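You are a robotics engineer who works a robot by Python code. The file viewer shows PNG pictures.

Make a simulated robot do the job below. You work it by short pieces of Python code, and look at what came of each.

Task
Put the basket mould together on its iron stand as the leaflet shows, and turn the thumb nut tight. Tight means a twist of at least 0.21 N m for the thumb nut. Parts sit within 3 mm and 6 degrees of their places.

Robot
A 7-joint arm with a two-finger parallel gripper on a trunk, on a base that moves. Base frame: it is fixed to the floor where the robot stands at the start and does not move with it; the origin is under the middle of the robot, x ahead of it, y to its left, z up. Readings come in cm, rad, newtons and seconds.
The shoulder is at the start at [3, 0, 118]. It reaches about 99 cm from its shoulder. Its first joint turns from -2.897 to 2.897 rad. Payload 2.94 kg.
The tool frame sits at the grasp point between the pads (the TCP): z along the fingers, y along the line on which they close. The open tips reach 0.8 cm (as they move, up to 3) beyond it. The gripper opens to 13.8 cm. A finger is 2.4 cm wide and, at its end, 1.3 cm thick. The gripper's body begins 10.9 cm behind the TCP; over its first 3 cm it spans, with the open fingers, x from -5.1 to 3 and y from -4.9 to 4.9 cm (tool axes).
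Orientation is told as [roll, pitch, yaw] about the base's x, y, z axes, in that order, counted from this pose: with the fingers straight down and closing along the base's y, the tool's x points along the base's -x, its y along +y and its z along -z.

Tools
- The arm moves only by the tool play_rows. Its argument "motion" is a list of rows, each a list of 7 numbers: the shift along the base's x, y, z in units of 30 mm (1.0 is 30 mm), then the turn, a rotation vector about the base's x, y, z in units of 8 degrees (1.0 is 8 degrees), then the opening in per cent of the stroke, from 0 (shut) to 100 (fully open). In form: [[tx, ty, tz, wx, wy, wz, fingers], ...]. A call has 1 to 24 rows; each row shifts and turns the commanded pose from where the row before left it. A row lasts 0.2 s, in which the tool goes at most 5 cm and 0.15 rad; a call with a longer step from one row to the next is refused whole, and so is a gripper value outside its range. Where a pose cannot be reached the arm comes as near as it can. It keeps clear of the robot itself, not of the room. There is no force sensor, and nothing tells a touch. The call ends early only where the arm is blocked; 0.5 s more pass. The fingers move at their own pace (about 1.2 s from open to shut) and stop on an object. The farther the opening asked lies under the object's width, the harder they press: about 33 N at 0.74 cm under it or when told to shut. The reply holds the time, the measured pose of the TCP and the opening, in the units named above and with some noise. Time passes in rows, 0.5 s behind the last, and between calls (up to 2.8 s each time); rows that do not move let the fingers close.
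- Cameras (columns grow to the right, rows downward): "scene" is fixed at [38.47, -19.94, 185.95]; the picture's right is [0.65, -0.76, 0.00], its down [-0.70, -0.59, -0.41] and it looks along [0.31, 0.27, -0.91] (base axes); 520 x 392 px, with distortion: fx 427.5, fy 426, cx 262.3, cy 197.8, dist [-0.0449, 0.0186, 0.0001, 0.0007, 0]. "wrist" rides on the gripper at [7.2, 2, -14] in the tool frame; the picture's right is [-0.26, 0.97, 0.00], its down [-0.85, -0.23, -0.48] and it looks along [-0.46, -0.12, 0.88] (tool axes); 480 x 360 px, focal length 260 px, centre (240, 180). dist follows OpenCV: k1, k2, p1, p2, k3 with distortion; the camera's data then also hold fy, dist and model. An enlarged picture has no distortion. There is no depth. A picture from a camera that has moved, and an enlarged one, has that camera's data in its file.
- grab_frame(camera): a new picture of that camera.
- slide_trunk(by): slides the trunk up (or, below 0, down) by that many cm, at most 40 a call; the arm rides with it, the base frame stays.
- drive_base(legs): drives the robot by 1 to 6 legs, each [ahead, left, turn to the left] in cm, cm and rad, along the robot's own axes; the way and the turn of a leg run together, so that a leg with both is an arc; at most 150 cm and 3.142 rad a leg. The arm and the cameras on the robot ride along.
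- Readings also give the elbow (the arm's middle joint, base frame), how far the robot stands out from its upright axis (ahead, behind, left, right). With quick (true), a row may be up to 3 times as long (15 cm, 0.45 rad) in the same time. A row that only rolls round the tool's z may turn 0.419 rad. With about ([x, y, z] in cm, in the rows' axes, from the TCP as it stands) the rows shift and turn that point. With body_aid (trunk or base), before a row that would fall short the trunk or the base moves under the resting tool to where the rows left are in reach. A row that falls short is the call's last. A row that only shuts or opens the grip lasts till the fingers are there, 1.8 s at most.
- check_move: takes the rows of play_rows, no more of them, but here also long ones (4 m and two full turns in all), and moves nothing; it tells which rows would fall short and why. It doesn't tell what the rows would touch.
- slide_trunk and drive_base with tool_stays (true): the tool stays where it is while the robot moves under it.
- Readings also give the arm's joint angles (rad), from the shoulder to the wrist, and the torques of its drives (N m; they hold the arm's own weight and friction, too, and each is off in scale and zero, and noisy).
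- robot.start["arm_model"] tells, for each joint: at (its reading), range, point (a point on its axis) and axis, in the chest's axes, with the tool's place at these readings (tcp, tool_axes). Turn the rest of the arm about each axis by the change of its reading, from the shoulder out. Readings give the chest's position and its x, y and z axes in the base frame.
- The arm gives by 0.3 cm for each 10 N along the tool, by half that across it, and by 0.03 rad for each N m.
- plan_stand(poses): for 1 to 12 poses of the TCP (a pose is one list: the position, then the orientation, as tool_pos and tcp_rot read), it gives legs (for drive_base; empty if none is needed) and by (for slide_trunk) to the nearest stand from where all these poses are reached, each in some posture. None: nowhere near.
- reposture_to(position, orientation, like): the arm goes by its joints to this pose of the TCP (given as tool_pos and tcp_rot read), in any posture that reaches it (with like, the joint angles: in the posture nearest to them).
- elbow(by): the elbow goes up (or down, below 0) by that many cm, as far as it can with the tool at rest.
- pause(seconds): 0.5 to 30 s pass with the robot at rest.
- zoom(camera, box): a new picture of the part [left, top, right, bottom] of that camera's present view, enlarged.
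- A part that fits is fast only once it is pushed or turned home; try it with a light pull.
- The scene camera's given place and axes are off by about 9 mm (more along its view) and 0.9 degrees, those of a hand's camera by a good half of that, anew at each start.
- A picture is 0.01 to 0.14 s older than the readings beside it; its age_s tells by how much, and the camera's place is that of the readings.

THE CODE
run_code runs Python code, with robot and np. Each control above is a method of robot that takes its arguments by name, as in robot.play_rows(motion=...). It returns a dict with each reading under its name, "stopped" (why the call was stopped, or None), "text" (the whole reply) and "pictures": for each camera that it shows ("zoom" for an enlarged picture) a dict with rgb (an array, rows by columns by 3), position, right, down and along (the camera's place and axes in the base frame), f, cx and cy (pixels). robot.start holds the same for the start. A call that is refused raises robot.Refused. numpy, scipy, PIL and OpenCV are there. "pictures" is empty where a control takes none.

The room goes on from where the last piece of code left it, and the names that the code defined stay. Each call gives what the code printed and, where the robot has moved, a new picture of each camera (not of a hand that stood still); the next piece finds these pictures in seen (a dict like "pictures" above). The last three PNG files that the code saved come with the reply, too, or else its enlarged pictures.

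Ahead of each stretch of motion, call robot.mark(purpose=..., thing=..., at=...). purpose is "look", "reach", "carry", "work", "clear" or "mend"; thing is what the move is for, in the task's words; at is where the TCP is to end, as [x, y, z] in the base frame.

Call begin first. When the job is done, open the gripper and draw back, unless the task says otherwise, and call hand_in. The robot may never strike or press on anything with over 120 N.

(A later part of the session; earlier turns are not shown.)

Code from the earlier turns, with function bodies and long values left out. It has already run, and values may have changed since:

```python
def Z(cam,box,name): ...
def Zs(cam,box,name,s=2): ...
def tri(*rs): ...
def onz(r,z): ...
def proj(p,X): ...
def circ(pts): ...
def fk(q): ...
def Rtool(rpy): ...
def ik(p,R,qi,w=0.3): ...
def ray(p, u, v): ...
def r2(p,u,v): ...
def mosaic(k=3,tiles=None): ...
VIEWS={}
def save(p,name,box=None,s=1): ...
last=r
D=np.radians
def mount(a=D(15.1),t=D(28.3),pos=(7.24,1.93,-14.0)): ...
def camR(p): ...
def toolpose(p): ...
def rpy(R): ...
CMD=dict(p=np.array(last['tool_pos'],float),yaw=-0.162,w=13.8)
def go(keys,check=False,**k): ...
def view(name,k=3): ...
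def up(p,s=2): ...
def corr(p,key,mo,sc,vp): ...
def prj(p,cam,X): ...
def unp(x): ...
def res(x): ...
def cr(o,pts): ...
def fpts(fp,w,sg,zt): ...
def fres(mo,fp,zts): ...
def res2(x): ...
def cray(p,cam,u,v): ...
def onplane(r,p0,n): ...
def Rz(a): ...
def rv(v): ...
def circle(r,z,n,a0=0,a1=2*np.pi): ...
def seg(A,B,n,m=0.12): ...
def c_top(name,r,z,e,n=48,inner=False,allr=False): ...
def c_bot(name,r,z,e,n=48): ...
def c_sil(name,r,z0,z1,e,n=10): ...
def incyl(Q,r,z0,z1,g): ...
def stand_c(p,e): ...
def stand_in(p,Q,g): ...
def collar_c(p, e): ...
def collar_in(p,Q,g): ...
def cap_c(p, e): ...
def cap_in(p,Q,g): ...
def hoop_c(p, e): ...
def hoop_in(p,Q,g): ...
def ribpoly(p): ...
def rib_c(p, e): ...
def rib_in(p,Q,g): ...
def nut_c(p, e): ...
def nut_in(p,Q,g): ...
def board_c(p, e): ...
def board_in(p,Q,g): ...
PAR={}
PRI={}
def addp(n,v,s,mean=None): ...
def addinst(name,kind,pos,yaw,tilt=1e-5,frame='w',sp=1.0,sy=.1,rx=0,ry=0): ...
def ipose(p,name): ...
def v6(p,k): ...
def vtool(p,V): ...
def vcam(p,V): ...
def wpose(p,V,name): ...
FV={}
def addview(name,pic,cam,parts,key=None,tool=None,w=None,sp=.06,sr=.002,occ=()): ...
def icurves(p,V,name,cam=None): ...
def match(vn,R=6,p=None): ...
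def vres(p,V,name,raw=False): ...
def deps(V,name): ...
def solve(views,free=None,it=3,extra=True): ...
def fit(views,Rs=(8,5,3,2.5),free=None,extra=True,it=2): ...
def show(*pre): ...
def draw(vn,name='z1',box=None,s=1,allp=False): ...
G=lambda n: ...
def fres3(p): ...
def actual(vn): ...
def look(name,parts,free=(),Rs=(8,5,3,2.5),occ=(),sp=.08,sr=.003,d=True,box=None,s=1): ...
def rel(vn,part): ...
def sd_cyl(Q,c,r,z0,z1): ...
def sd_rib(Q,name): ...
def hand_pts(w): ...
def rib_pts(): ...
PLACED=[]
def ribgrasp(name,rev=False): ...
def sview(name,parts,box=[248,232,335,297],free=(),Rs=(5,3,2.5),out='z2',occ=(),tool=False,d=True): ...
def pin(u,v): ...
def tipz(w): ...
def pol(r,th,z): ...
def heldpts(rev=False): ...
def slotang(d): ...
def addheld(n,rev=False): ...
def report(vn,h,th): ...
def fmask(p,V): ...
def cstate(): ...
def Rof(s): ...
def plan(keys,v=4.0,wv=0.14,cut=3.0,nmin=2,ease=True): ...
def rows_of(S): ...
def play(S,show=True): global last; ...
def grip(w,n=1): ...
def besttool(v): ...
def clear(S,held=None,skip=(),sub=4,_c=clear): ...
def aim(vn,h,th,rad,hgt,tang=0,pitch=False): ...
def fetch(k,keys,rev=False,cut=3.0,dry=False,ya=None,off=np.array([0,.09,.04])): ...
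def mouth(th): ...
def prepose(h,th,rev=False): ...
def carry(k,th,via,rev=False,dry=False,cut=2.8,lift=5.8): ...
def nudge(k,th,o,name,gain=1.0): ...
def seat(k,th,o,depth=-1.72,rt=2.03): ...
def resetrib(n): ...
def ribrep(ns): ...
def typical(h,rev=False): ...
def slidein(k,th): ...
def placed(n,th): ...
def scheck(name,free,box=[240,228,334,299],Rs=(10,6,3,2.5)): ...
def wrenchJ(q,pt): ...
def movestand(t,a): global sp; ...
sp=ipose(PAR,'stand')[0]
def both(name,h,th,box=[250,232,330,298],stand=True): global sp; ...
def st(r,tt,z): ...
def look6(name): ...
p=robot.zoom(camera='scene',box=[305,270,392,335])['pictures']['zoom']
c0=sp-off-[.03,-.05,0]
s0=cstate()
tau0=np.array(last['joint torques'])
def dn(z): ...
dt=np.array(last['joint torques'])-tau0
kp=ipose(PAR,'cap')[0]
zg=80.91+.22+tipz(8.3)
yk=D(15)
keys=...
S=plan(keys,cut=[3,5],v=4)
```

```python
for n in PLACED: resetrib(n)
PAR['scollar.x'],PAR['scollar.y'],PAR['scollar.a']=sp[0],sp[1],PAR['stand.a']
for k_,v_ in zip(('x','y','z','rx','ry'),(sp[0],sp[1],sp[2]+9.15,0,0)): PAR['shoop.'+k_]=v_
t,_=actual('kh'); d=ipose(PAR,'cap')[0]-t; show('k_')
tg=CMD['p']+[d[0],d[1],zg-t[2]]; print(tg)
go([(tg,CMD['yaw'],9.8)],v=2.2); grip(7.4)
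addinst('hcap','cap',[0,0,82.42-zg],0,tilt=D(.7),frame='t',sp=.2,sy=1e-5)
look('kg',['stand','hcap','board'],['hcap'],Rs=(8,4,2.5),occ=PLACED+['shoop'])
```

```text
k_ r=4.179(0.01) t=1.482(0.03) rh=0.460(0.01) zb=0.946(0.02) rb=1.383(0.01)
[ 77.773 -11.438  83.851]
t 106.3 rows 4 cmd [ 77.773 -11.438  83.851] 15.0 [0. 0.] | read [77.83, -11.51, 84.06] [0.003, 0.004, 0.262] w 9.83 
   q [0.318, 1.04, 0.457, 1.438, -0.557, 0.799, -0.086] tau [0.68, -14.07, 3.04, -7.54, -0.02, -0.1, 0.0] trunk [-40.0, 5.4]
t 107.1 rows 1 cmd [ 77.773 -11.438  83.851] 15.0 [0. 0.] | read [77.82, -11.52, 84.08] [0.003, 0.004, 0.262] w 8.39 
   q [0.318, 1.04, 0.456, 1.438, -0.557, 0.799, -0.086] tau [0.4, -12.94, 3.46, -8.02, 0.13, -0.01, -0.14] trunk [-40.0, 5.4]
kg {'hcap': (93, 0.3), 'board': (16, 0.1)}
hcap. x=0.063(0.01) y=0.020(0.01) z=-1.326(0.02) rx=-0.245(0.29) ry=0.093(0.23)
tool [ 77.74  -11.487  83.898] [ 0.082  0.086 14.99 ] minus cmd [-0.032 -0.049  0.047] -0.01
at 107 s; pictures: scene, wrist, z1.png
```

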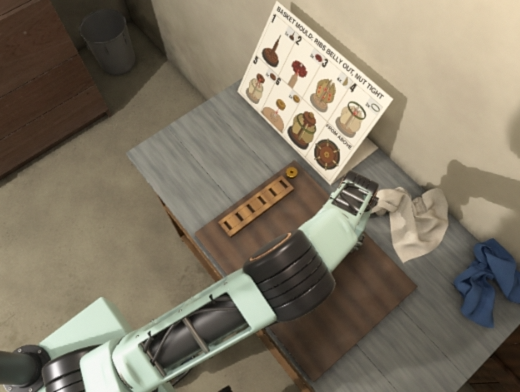

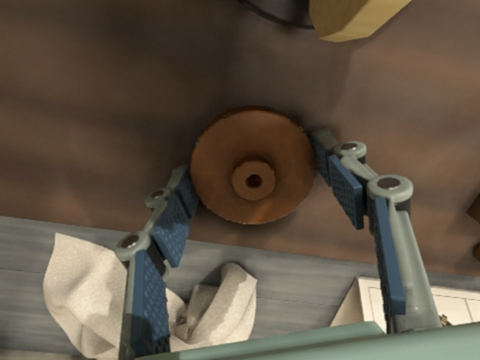

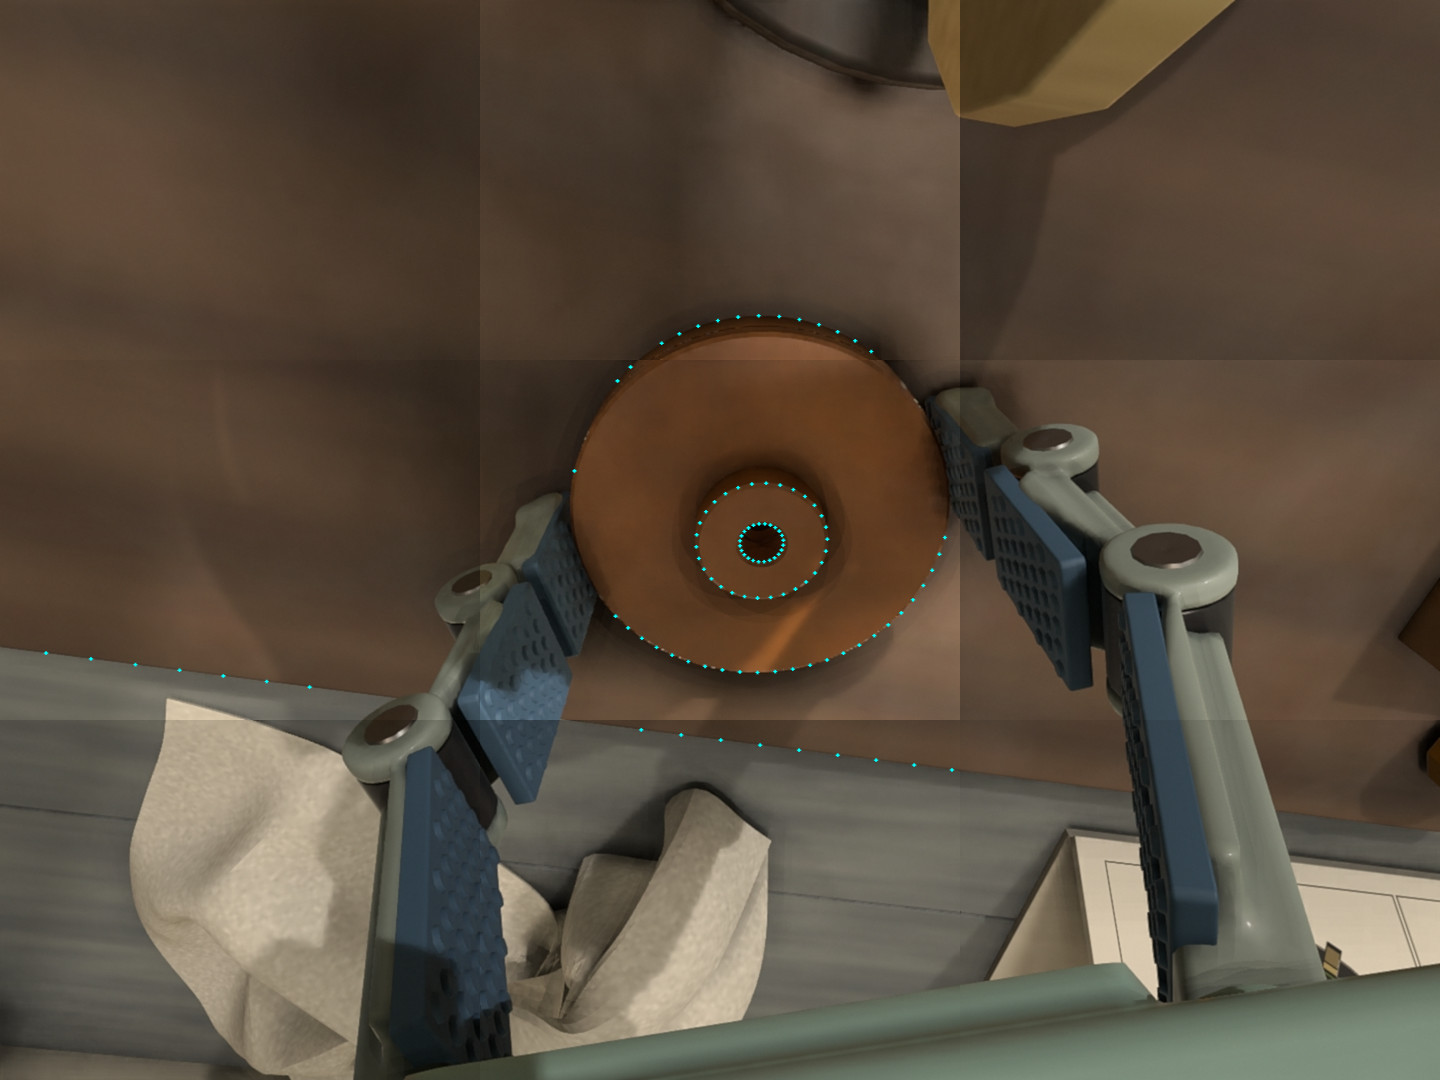

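```python
yk=slotang(-10); off=Rz(yk)@[PAR['hcap.x'],PAR['hcap.y'],0]; c0=sp-off-[.04,-.1,0]
a=np.linspace(0,2*np.pi,48,endpoint=False); KP=np.vstack([np.c_[r*np.cos(a),r*np.sin(a),0*a-3.0] for r in (2,3,4.2)])
keys=[(np.r_[CMD['p'][:2]+[-1,.3],104.5],D(5),7.4),(np.r_[c0[:2]+[.8,-.2],104.7],yk,7.4),(np.r_[c0[:2],103.3],yk,7.4)]
S=plan(keys,cut=[6,1],v=3.5); print(clear(S,KP),robot.check_move(motion=rows_of(S))['text'])
robot.mark(purpose='carry',thing='cap',at=[float(c0[0]),float(c0[1]),98.7])
assert min(c[0] for c in clear(S,KP)[1:-2])>1.0
play(S)
MOULD=['stand','scollar','shoop']+PLACED
look('kp',MOULD+['hcap','board'],['hcap','shoop']+PLACED,Rs=(6,4,2.5,2.5)); print(rel('kp','hcap')); ribrep(PLACED); print(ipose(PAR,'shoop')[0]-sp)
p=robot.zoom(camera='scene',box=[243,225,335,305])['pictures']['zoom']; save(p,'z2',s=2)
```

```text
[(-1.6, 'cap'), (-0.0, 'cap'), (3.2, 'cap'), (3.7, 's3'), (4.5, 's3'), (6.1, 's3'), (5.6, 's3'), (4.6, 's3'), (2.2, 'post'), (1.6, 'post'), (1.5, 'post'), (1.5, 'post')] every row is in reach
Traceback (most recent call last):
  File "code88", line 7, in <module>
    assert min(c[0] for c in clear(S,KP)[1:-2])>1.0
           ^^^^^^^^^^^^^^^^^^^^^^^^^^^^^^^^^^^^^^^^
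AssertionError
at 107 s; pictures: scene, wrist
```

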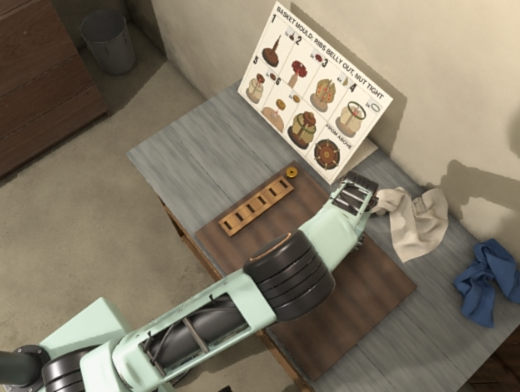

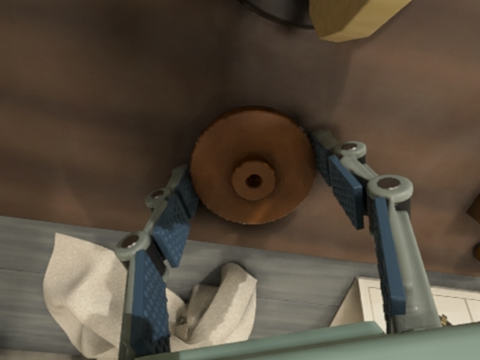

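```python
assert min(c[0] for c in clear(S,KP,skip=['cap'])[1:])>1.0
play(S)
MOULD=['stand','scollar','shoop']+PLACED
look('kp',MOULD+['hcap','board'],['hcap','shoop']+PLACED,Rs=(6,4,2.5,2.5)); print(rel('kp','hcap')); ribrep(PLACED); print(ipose(PAR,'shoop')[0]-sp)
p=robot.zoom(camera='scene',box=[243,225,335,305])['pictures']['zoom']; save(p,'z2',s=2)
```

```text
t 109.9 rows 12 cmd [ 61.93   -7.964 103.3  ] -9.72 [0. 0.] | read [61.84, -8.05, 103.31] [0.003, 0.003, -0.167] w 8.39 
   q [0.492, 0.319, 0.553, 2.035, -0.218, 0.845, 0.19] tau [0.44, -7.35, 1.4, -9.38, 0.06, 0.11, -0.11] trunk [-40.0, 5.4]
kp {'stand': (34, 0.58), 'scollar': (8, 0.17), 'shoop': (43, 0.23), 's1': (35, 0.41), 's4': (44, 0.1), 's5': (41, 0.54), 's6': (5, 0.05), 'hcap': (93, 0.35), 'board': (87, 0.19)}
hcap. x=0.060(0.01) y=0.027(0.01) z=-1.325(0.02) rx=-0.133(0.30) ry=0.024(0.22)
shoop. x=62.049(0.01) y=-8.016(0.02) z=93.178(0.05) rx=-0.163(0.46) ry=-0.075(0.77)
s1. x=60.944(0.03) y=-9.486(0.03) z=96.586(0.06) a=229.457(0.38) rx=-0.543(0.13) ry=-1.381(0.18)
s2. x=62.718(0.07) y=-9.933(0.02) z=96.562(0.06) a=290.357(1.19) rx=0.000(0.47) ry=0.000(0.22)
s3. x=63.994(0.16) y=-8.393(0.06) z=96.562(0.06) a=350.357(1.33) rx=0.000(0.66) ry=0.000(1.72)
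s4. x=60.113(0.03) y=-7.740(0.02) z=96.558(0.06) a=169.908(0.15) rx=-0.151(0.08) ry=-0.399(0.26)
s5. x=61.288(0.03) y=-6.143(0.03) z=96.587(0.06) a=109.604(0.30) rx=-0.050(0.12) ry=-0.314(0.18)
s6. x=63.284(0.29) y=-6.538(0.28) z=96.561(0.06) a=50.105(1.77) rx=0.059(0.63) ry=0.202(1.84)
tool [ 61.937  -8.062 103.156] [ 0.077 -0.108 -9.627] minus cmd [ 0.007 -0.098 -0.144] 0.1
(array([-0.031,  0.011, 17.769]), array([-0.056, -0.084, -9.627]))
  s1 top [ 1.798  0.075 12.524] foot [ 2.133 -0.062 -1.471] yaw err -0.82 lean -1.38
  s2 top [ 1.998 -0.01  12.5  ] foot [ 1.998 -0.01  -1.5  ] yaw err 0.08 lean 0.0
  s3 top [ 1.988 -0.002 12.5  ] foot [ 1.988 -0.002 -1.5  ] yaw err 0.08 lean 0.0
  s4 top [ 1.948  0.014 12.496] foot [ 2.046 -0.024 -1.503] yaw err -0.37 lean -0.4
  s5 top [ 2.053  0.038 12.525] foot [ 2.13   0.025 -1.475] yaw err -0.67 lean -0.31
  s6 top [ 1.965  0.009 12.5  ] foot [ 1.916  0.024 -1.5  ] yaw err -0.17 lean 0.2
[0.013 0.039 9.116]
at 110 s; pictures: scene, wrist, z1.png, z2.png
```

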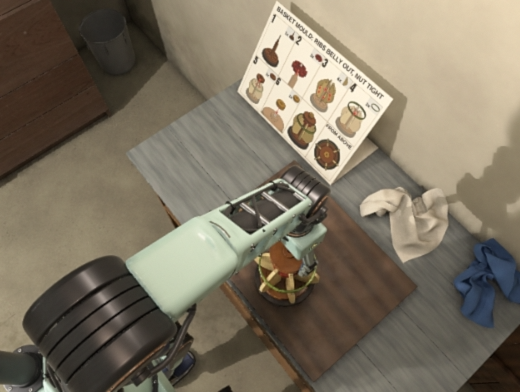

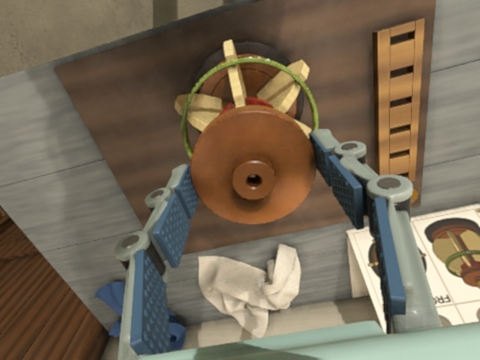

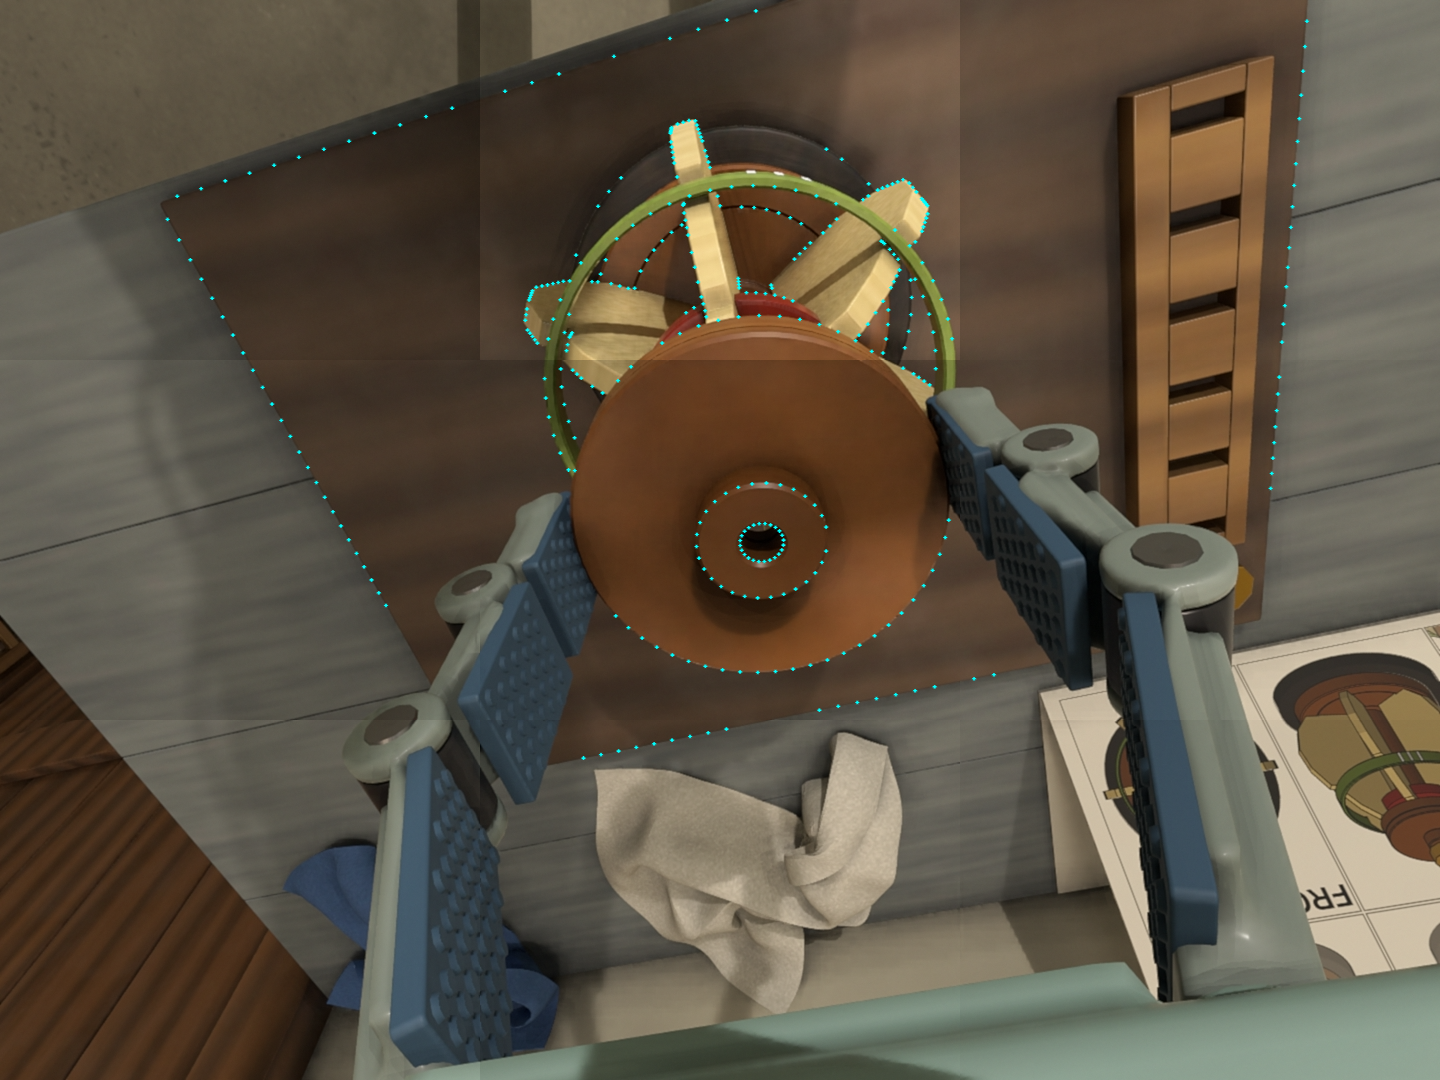

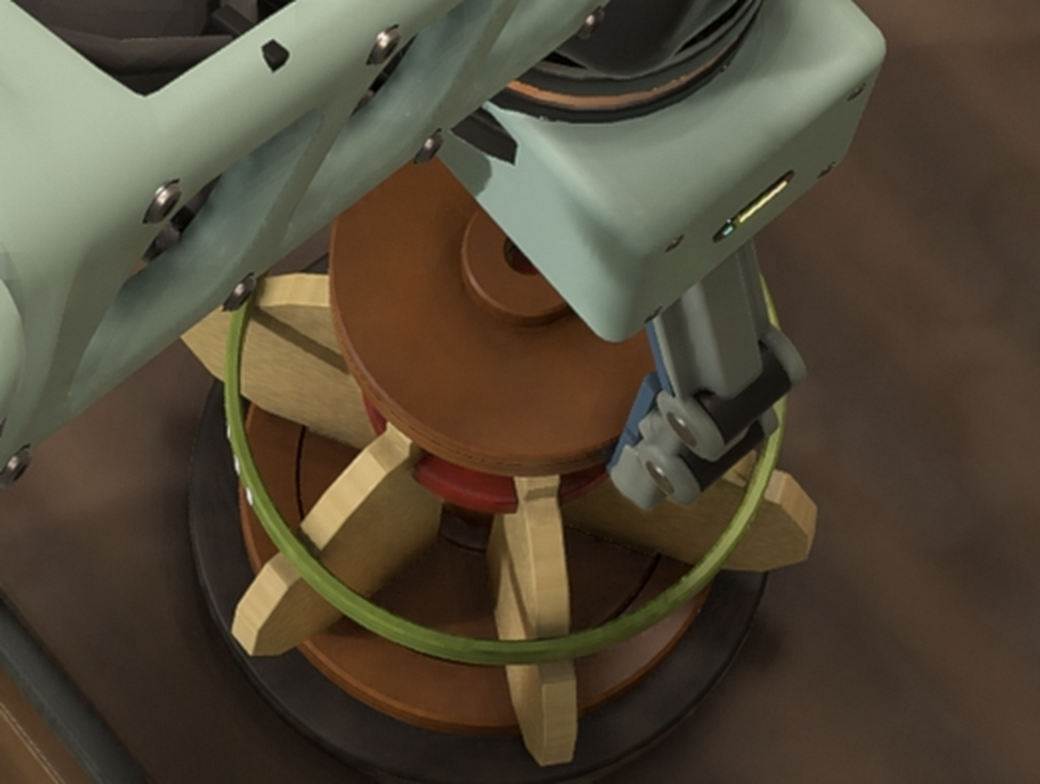

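```python
import inspect
print(CMD, cstate())
print(last['text'])
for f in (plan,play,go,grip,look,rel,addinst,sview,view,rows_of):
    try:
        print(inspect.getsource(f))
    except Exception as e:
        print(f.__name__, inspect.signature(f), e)
```

```text
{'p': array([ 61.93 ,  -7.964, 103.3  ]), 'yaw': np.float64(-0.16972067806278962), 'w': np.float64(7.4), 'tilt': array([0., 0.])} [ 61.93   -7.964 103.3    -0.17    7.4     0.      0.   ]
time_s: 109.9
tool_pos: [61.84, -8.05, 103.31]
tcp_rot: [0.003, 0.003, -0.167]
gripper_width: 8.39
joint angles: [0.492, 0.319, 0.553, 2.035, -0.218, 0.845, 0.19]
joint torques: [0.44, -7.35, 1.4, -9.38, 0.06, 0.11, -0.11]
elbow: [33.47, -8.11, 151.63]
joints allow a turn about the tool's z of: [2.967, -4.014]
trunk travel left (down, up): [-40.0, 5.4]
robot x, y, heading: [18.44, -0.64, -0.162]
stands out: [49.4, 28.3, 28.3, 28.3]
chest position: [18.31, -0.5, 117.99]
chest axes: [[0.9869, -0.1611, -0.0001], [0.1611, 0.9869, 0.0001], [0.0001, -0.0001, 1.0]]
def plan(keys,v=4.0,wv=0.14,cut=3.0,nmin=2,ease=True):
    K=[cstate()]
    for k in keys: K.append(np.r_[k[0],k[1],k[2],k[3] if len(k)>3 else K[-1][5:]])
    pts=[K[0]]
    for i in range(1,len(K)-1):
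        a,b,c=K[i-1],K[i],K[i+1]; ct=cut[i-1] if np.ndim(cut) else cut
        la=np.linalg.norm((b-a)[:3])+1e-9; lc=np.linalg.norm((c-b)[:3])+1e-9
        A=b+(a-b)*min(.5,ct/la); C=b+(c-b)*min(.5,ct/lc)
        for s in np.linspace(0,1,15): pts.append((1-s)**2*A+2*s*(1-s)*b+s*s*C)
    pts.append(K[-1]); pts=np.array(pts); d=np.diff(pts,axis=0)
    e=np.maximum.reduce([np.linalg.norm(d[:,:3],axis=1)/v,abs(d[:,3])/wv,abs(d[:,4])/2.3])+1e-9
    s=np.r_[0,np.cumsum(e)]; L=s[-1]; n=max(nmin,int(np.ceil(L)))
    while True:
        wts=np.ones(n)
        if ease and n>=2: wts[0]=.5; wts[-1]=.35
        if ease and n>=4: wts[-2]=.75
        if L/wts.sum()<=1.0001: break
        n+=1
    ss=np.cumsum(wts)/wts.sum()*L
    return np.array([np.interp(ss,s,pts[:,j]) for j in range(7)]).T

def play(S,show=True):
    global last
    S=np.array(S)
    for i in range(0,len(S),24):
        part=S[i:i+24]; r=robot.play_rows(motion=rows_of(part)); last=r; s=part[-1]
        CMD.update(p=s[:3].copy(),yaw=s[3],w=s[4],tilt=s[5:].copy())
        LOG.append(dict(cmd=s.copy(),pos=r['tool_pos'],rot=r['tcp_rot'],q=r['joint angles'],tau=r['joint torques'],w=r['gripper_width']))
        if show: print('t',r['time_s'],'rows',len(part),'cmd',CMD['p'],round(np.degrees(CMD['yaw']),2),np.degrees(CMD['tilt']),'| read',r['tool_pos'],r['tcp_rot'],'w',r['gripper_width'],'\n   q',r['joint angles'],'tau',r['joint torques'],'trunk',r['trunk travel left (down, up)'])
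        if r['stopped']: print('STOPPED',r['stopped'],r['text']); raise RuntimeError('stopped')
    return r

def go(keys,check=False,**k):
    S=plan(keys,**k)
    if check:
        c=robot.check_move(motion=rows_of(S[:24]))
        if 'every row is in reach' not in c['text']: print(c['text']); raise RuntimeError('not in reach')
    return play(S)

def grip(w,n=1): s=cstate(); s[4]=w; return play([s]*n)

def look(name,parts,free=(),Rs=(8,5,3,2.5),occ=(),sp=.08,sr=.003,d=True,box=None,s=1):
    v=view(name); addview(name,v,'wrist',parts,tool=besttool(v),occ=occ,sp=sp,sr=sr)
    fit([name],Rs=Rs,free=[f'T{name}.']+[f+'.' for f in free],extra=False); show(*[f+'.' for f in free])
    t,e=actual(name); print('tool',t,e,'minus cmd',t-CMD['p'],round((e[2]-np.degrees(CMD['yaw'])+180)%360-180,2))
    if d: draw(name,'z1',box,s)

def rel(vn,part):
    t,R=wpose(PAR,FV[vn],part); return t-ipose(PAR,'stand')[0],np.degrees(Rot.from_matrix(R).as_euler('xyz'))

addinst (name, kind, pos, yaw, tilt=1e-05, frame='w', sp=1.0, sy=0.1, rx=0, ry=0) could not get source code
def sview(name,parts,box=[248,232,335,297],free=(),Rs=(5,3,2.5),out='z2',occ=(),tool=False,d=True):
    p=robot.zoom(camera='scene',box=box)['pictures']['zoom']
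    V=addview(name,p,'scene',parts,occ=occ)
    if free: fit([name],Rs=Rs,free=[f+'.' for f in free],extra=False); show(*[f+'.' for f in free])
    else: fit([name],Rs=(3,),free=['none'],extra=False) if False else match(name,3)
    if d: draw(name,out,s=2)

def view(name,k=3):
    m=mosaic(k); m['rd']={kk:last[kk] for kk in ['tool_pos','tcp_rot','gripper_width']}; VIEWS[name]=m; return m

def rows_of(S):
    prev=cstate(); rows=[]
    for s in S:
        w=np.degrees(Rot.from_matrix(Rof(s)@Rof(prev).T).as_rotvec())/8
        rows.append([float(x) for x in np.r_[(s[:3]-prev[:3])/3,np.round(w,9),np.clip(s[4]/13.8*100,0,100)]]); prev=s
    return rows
at 110 s; pictures: none, as the robot has not moved
```

```python
robot.mark(purpose='carry',thing='cap',at=[61.96,-7.975,98.8])
y=CMD['yaw']
go([([61.96,-7.975,102.6],y,7.4),([61.96,-7.975,101.9],y,7.4)],v=0.6,cut=.2)
look('kq',MOULD+['hcap'],['hcap'] if False else [])
print(rel('kq','hcap'))
```

```text
t 111.1 rows 4 cmd [ 61.96   -7.975 101.9  ] -9.72 [0. 0.] | read [61.83, -7.97, 102.04] [0.003, 0.003, -0.167] w 8.39 
   q [0.48, 0.346, 0.541, 2.047, -0.237, 0.812, 0.206] tau [0.31, -7.11, 1.31, -8.92, 0.01, -0.16, -0.02] trunk [-40.0, 5.4]
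kq {'stand': (40, 0.53), 'scollar': (10, 0.15), 'shoop': (40, 0.28), 's1': (34, 0.44), 's4': (43, 0.12), 's5': (41, 0.47), 's6': (4, 0.05), 'hcap': (92, 0.39)}
tool [ 61.965  -8.082 101.843] [ 0.073 -0.122 -9.584] minus cmd [ 0.005 -0.107 -0.057] 0.14
(array([-0.004, -0.009, 16.456]), array([-0.06 , -0.099, -9.584]))
at 111 s; pictures: scene, wrist, z1.png
```

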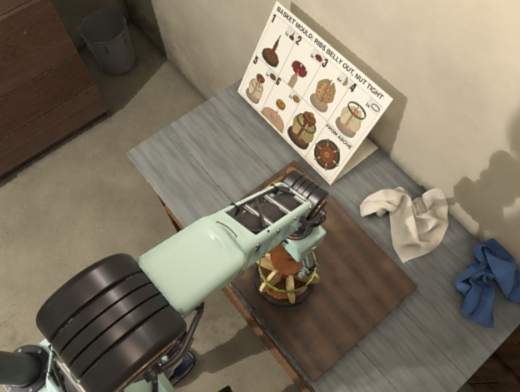

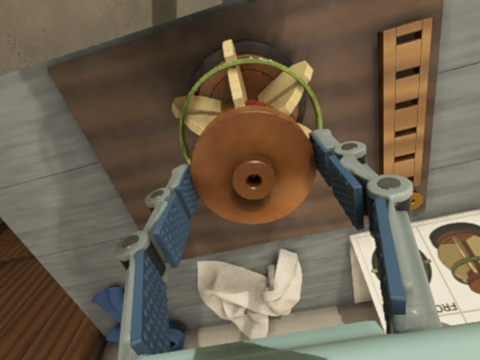

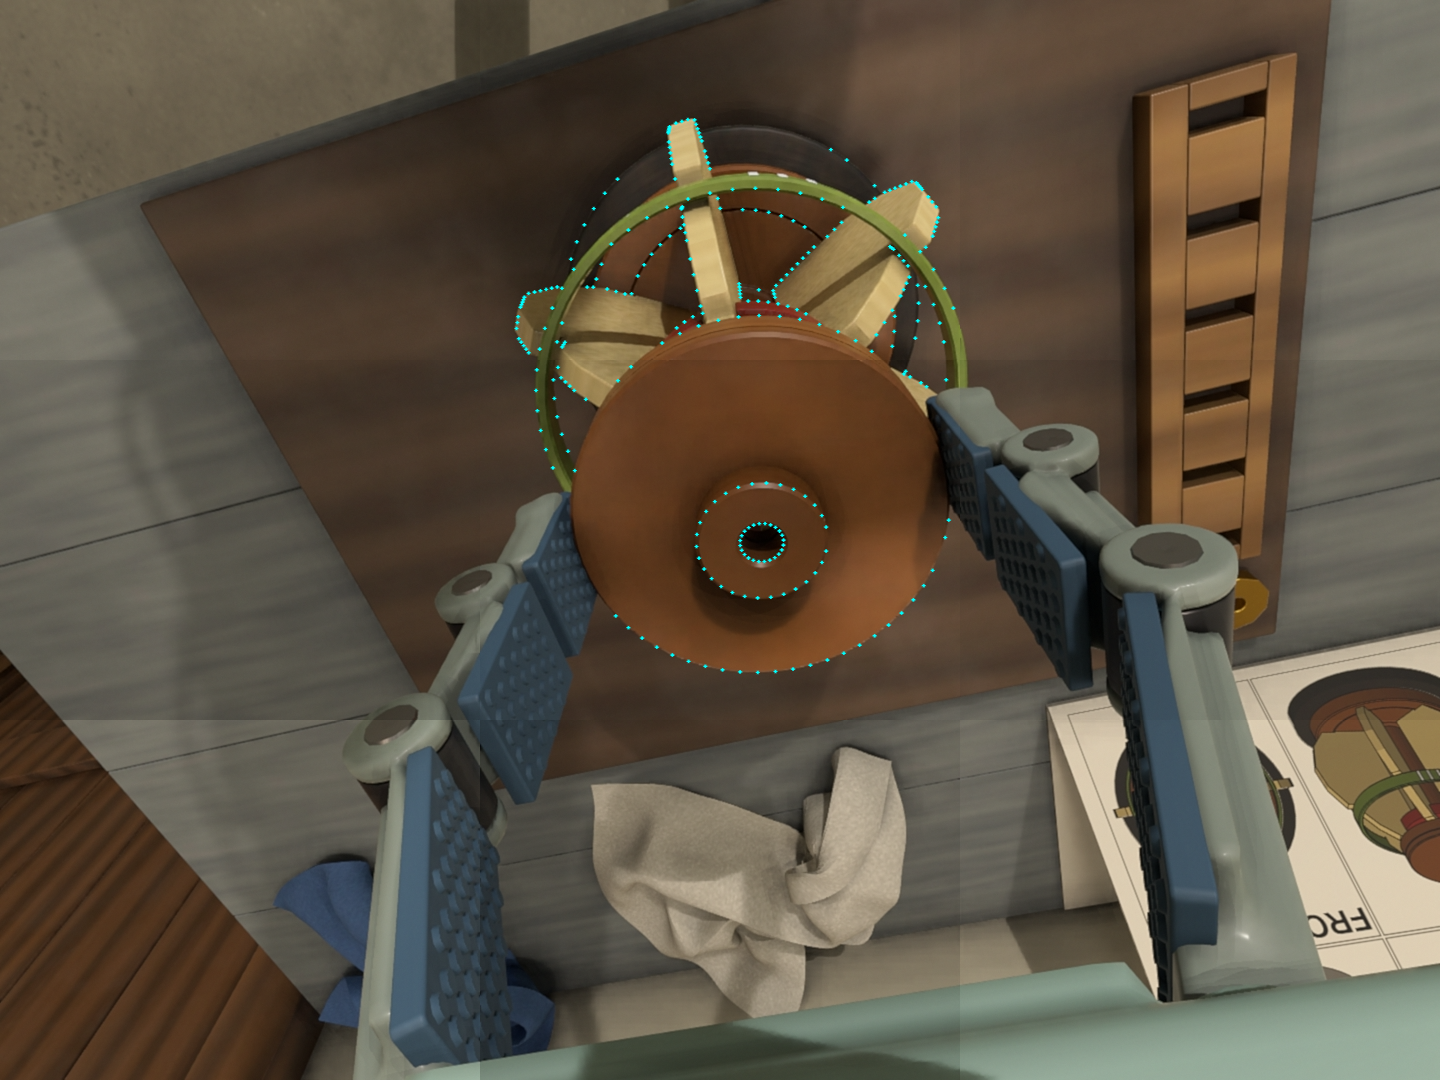

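```python
go([([61.96,-7.975,99.35],y,7.4)],v=0.7)
look('kr',MOULD+['hcap'],[])
print(rel('kr','hcap'))
```

```text
t 112.7 rows 6 cmd [61.96  -7.975 99.35 ] -9.72 [0. 0.] | read [61.98, -8.07, 99.43] [0.003, 0.003, -0.167] w 8.39 
   q [0.478, 0.396, 0.543, 2.068, -0.29, 0.752, 0.25] tau [1.1, -8.27, 1.06, -8.25, 0.0, -0.13, -0.12] trunk [-40.0, 5.4]
kr {'stand': (61, 0.58), 'shoop': (35, 0.33), 's1': (32, 0.41), 's4': (39, 0.21), 's5': (31, 0.23), 's6': (1, 0.14), 'hcap': (79, 0.49)}
tool [61.958 -8.128 99.334] [ 0.185 -0.068 -9.578] minus cmd [-0.002 -0.153 -0.016] 0.15
(array([-0.011, -0.053, 13.947]), array([ 0.052, -0.044, -9.578]))
at 113 s; pictures: scene, wrist, z1.png
```

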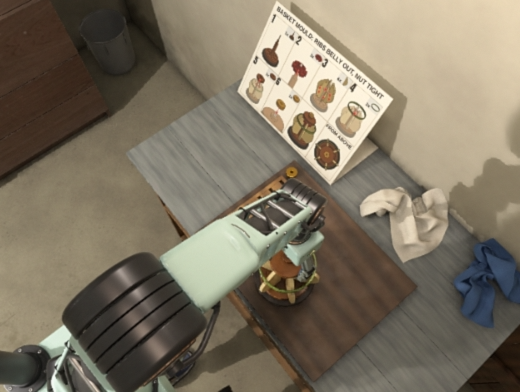

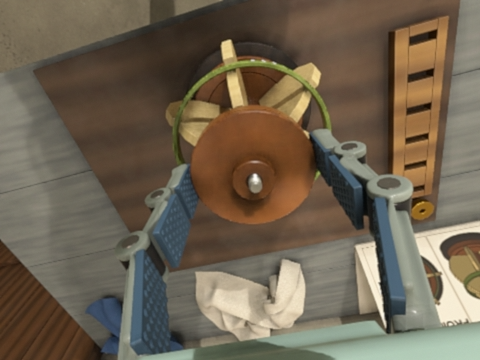

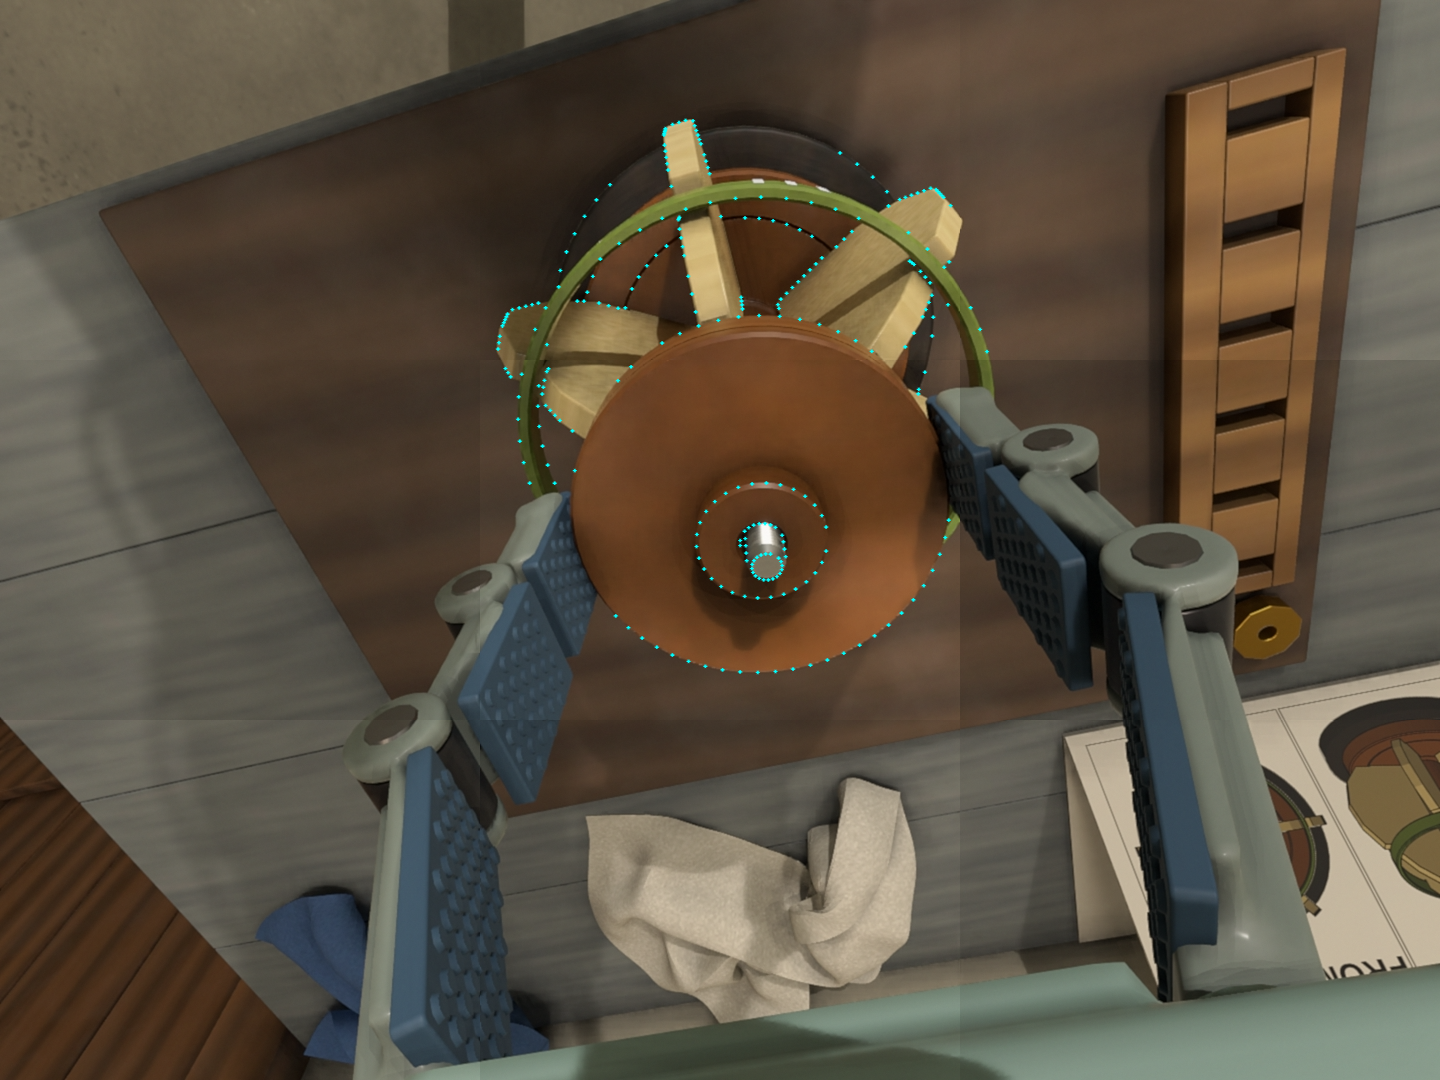

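```python
robot.mark(purpose='work',thing='cap',at=[61.96,-7.93,98.5])
go([([61.96,-7.93,98.5],y,7.4)],v=0.4)
look('ks',MOULD+['hcap'],[])
print(rel('ks','hcap'))
```

```text
t 113.7 rows 4 cmd [61.96 -7.93 98.5 ] -9.72 [0. 0.] | read [61.94, -8.1, 98.67] [0.003, 0.001, -0.165] w 8.39 
   q [0.468, 0.412, 0.532, 2.073, -0.304, 0.731, 0.262] tau [0.31, -7.13, 1.15, -7.2, -0.01, -0.11, 0.0] trunk [-40.0, 5.4]
ks {'stand': (63, 0.63), 'shoop': (36, 0.5), 's1': (34, 0.42), 's4': (39, 0.2), 's5': (32, 0.36), 'hcap': (75, 0.42)}
tool [61.959 -8.112 98.552] [ 0.183 -0.063 -9.529] minus cmd [-0.001 -0.182  0.052] 0.2
(array([-0.01 , -0.036, 13.165]), array([ 0.051, -0.039, -9.528]))
at 114 s; pictures: scene, wrist, z1.png
```

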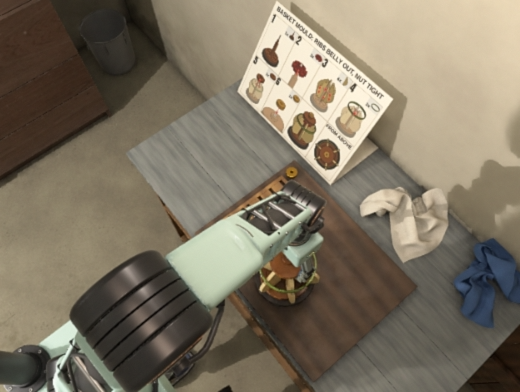

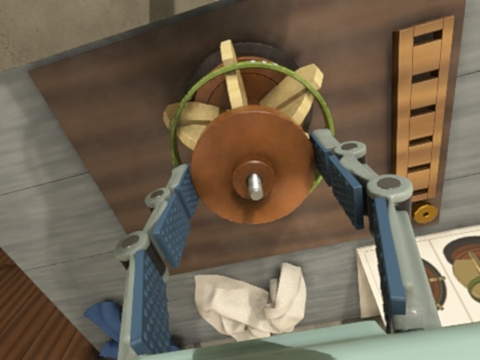

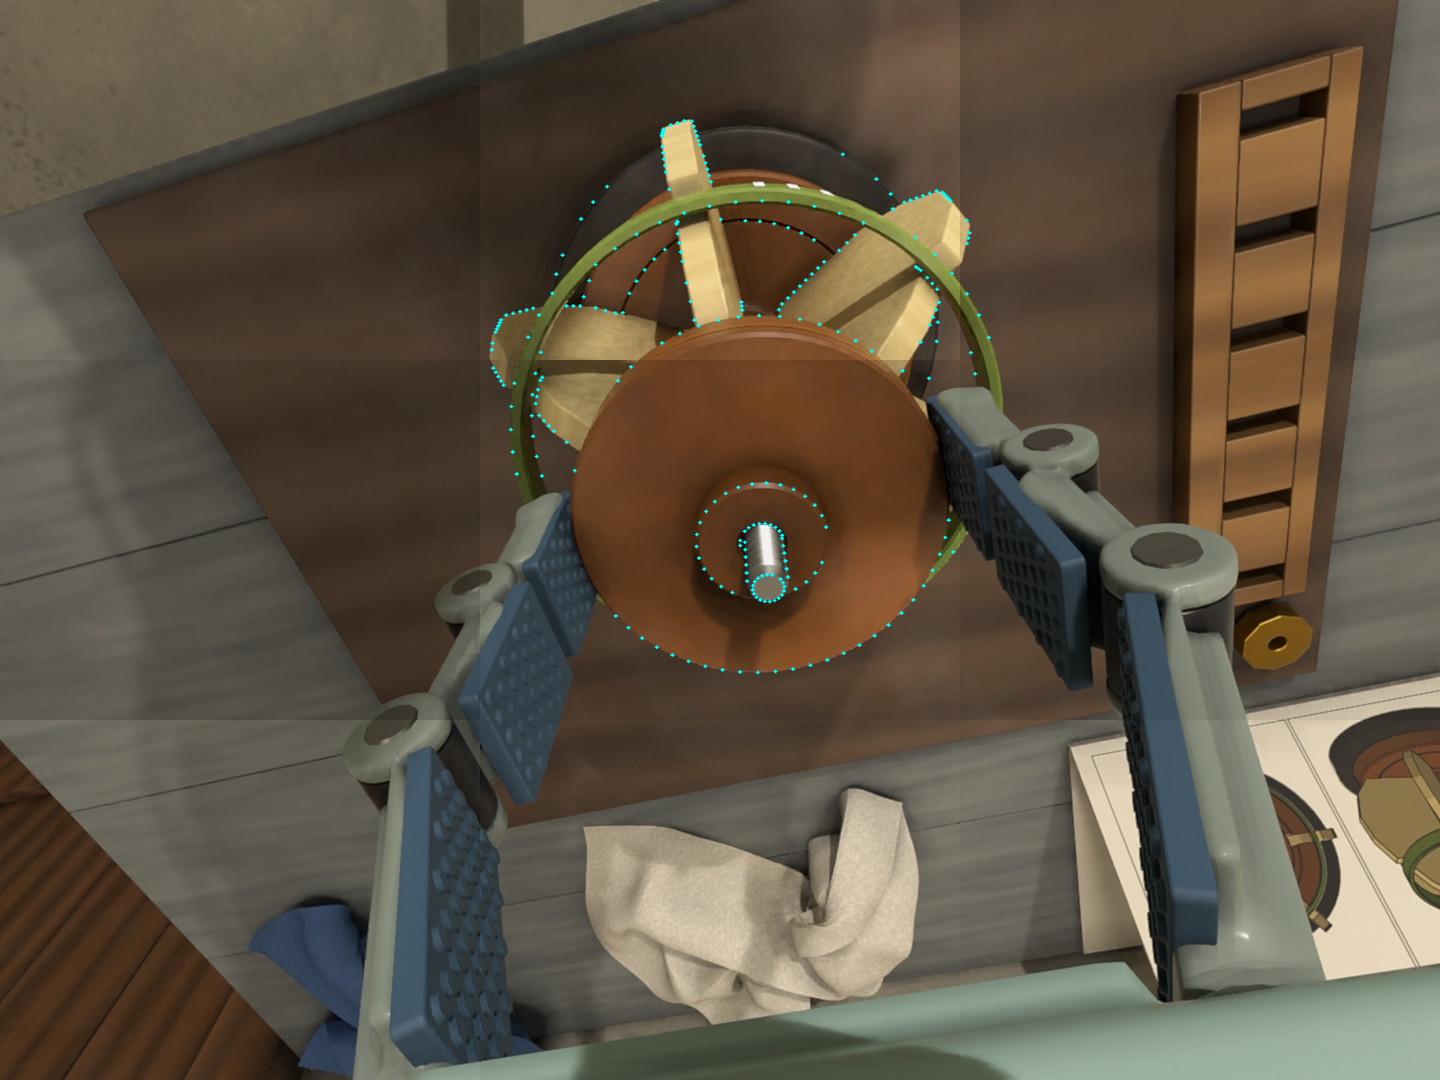

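```python
go([([61.96,-7.93,98.2],y,7.4)],v=0.3)
look('kt',MOULD+['hcap'],[])
print(rel('kt','hcap'))
```

```text
t 114.4 rows 3 cmd [61.96 -7.93 98.2 ] -9.72 [0. 0.] | read [61.94, -8.07, 98.66] [0.003, 0.001, -0.165] w 8.39 
   q [0.466, 0.414, 0.531, 2.073, -0.305, 0.73, 0.264] tau [0.98, -6.52, 1.27, -5.82, 0.05, -0.09, -0.13] trunk [-40.0, 5.4]
kt {'stand': (66, 0.53), 'shoop': (35, 0.53), 's1': (33, 0.54), 's4': (39, 0.14), 's5': (31, 0.39), 'hcap': (75, 0.47)}
tool [61.957 -8.087 98.542] [ 0.163 -0.165 -9.493] minus cmd [-0.003 -0.157  0.342] 0.23
(array([-0.01 , -0.012, 13.155]), array([ 0.031, -0.141, -9.493]))
at 114 s; pictures: scene, wrist, z1.png
```

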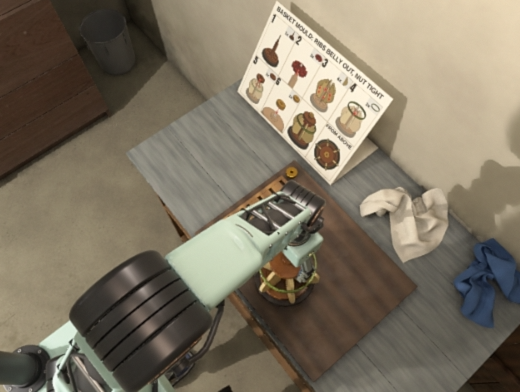

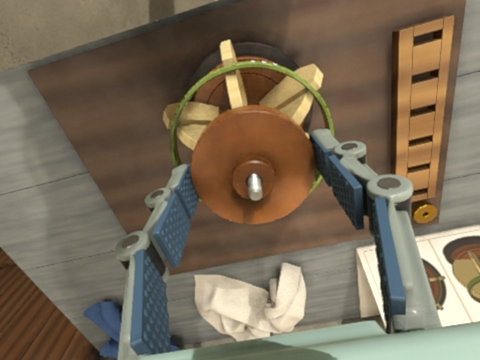

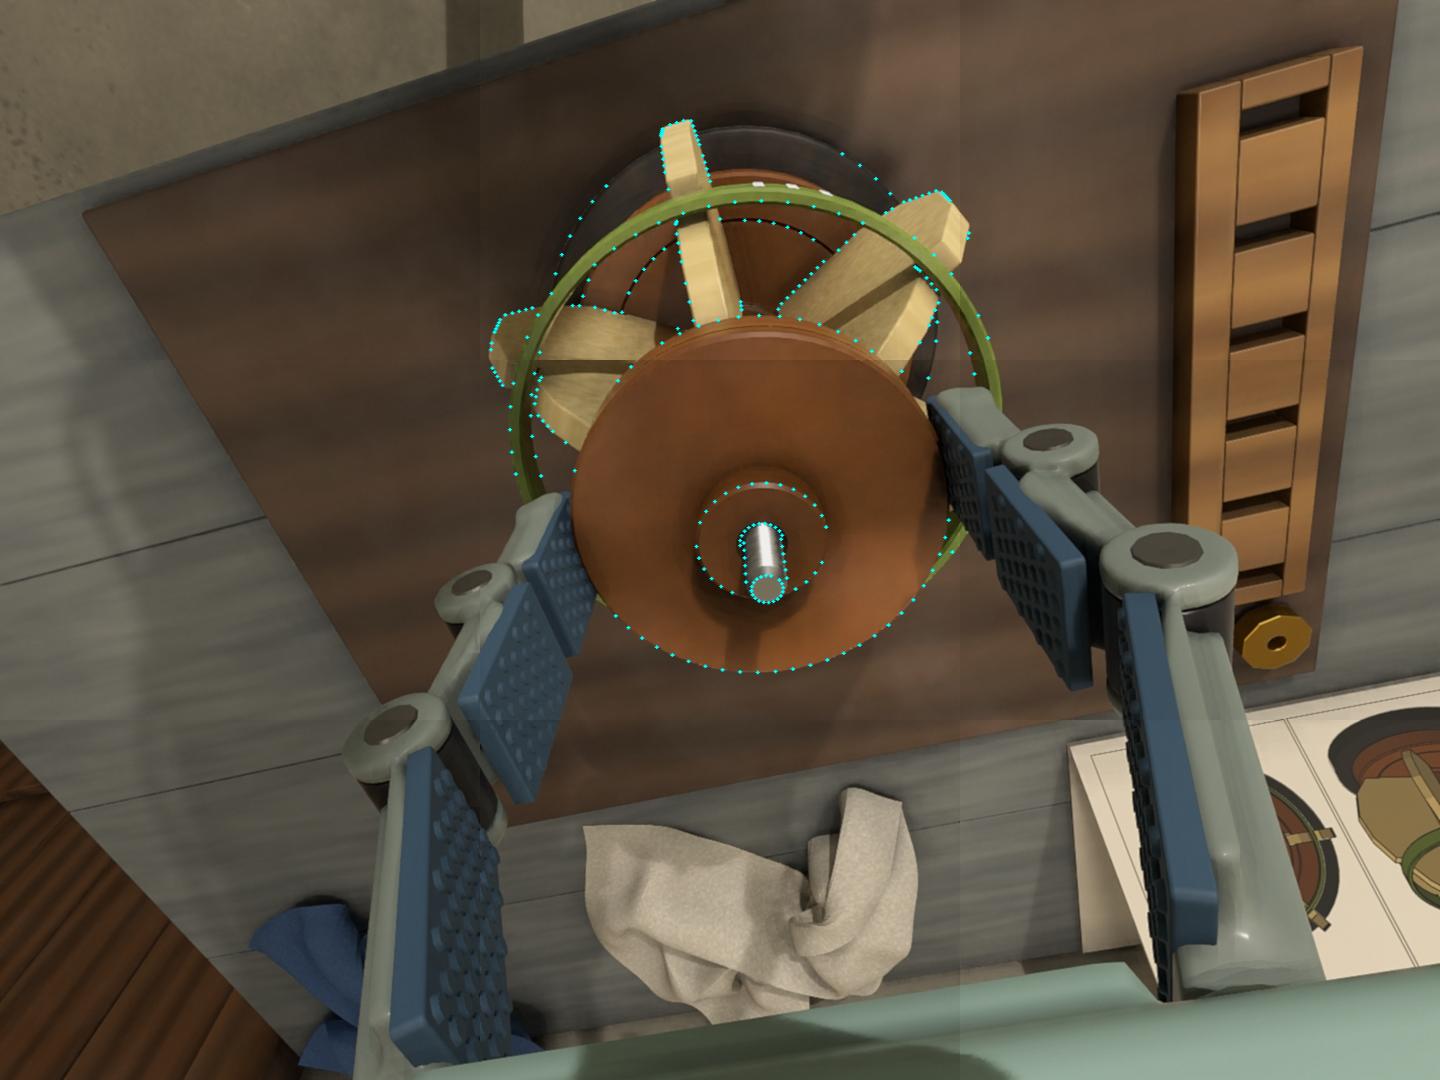

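```python
addinst('scap','cap',wpose(PAR,FV['kt'],'hcap')[0],0,tilt=0.01,sp=.1)
print({k:(round(PAR[k],3),PRI[k]) for k in PAR if k.startswith('nut.') or k.startswith('n_')})
print([k for k in FV], list(VIEWS))
pz=robot.zoom(camera='wrist',box=[395,190,455,235])['pictures']['zoom']
ps=robot.zoom(camera='scene',box=[262,150,322,195])['pictures']['zoom']
from PIL import Image
Image.fromarray(pz['rgb']).resize((960,720),Image.LANCZOS).save('z1.png')
Image.fromarray(ps['rgb']).resize((960,720),Image.LANCZOS).save('z2.png')
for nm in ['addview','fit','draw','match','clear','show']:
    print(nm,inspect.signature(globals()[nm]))
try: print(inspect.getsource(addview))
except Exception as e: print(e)
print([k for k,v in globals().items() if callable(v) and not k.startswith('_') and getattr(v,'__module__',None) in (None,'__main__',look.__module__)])
```

```text
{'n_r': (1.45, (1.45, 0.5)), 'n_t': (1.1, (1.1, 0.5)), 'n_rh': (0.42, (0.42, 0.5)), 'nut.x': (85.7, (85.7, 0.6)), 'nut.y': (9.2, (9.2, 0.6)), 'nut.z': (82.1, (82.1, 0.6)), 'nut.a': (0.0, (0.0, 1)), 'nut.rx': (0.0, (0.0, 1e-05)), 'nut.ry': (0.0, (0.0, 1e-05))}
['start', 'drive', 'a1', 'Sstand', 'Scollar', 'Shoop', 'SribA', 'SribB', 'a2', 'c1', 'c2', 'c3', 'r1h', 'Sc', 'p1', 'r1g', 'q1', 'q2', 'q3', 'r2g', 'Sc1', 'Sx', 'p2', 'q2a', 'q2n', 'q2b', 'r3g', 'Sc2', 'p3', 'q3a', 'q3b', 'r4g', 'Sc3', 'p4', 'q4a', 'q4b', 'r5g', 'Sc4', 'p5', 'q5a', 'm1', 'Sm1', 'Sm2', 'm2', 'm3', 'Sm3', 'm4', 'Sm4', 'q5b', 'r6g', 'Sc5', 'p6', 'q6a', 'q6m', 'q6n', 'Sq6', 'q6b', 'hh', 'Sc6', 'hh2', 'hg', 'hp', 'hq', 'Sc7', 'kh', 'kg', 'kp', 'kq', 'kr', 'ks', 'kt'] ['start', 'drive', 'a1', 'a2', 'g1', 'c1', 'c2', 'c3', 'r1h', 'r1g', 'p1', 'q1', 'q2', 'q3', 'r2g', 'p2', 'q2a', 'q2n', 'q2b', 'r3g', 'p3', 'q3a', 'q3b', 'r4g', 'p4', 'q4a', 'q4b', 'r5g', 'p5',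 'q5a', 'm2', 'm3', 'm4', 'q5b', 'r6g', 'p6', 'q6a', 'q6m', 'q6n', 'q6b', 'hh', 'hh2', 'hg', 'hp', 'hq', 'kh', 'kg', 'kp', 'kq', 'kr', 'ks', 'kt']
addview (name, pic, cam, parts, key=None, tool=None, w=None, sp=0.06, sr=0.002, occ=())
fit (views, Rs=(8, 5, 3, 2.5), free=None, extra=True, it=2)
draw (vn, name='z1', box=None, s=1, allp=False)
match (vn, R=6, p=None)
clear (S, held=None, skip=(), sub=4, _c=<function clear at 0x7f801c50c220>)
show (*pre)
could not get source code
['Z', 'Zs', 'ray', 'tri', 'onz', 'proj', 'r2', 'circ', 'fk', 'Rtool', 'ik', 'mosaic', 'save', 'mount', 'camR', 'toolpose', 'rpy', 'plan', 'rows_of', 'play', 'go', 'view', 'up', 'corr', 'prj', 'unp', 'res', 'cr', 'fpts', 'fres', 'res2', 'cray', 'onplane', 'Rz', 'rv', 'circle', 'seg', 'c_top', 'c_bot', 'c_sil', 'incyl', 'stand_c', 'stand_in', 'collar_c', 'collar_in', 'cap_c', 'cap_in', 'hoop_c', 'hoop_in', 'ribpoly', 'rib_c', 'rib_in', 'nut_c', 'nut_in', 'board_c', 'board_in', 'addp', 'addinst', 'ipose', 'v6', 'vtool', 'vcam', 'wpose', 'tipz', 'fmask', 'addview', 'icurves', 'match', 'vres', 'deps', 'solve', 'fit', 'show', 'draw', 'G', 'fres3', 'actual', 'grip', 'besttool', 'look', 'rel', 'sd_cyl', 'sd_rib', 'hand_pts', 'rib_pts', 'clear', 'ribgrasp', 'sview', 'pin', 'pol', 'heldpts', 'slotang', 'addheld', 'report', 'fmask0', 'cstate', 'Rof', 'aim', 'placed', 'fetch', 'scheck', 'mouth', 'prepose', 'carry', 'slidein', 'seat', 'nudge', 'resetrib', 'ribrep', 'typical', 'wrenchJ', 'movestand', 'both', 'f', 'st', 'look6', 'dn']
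at 114 s; pictures: z1.png, z2.png
```

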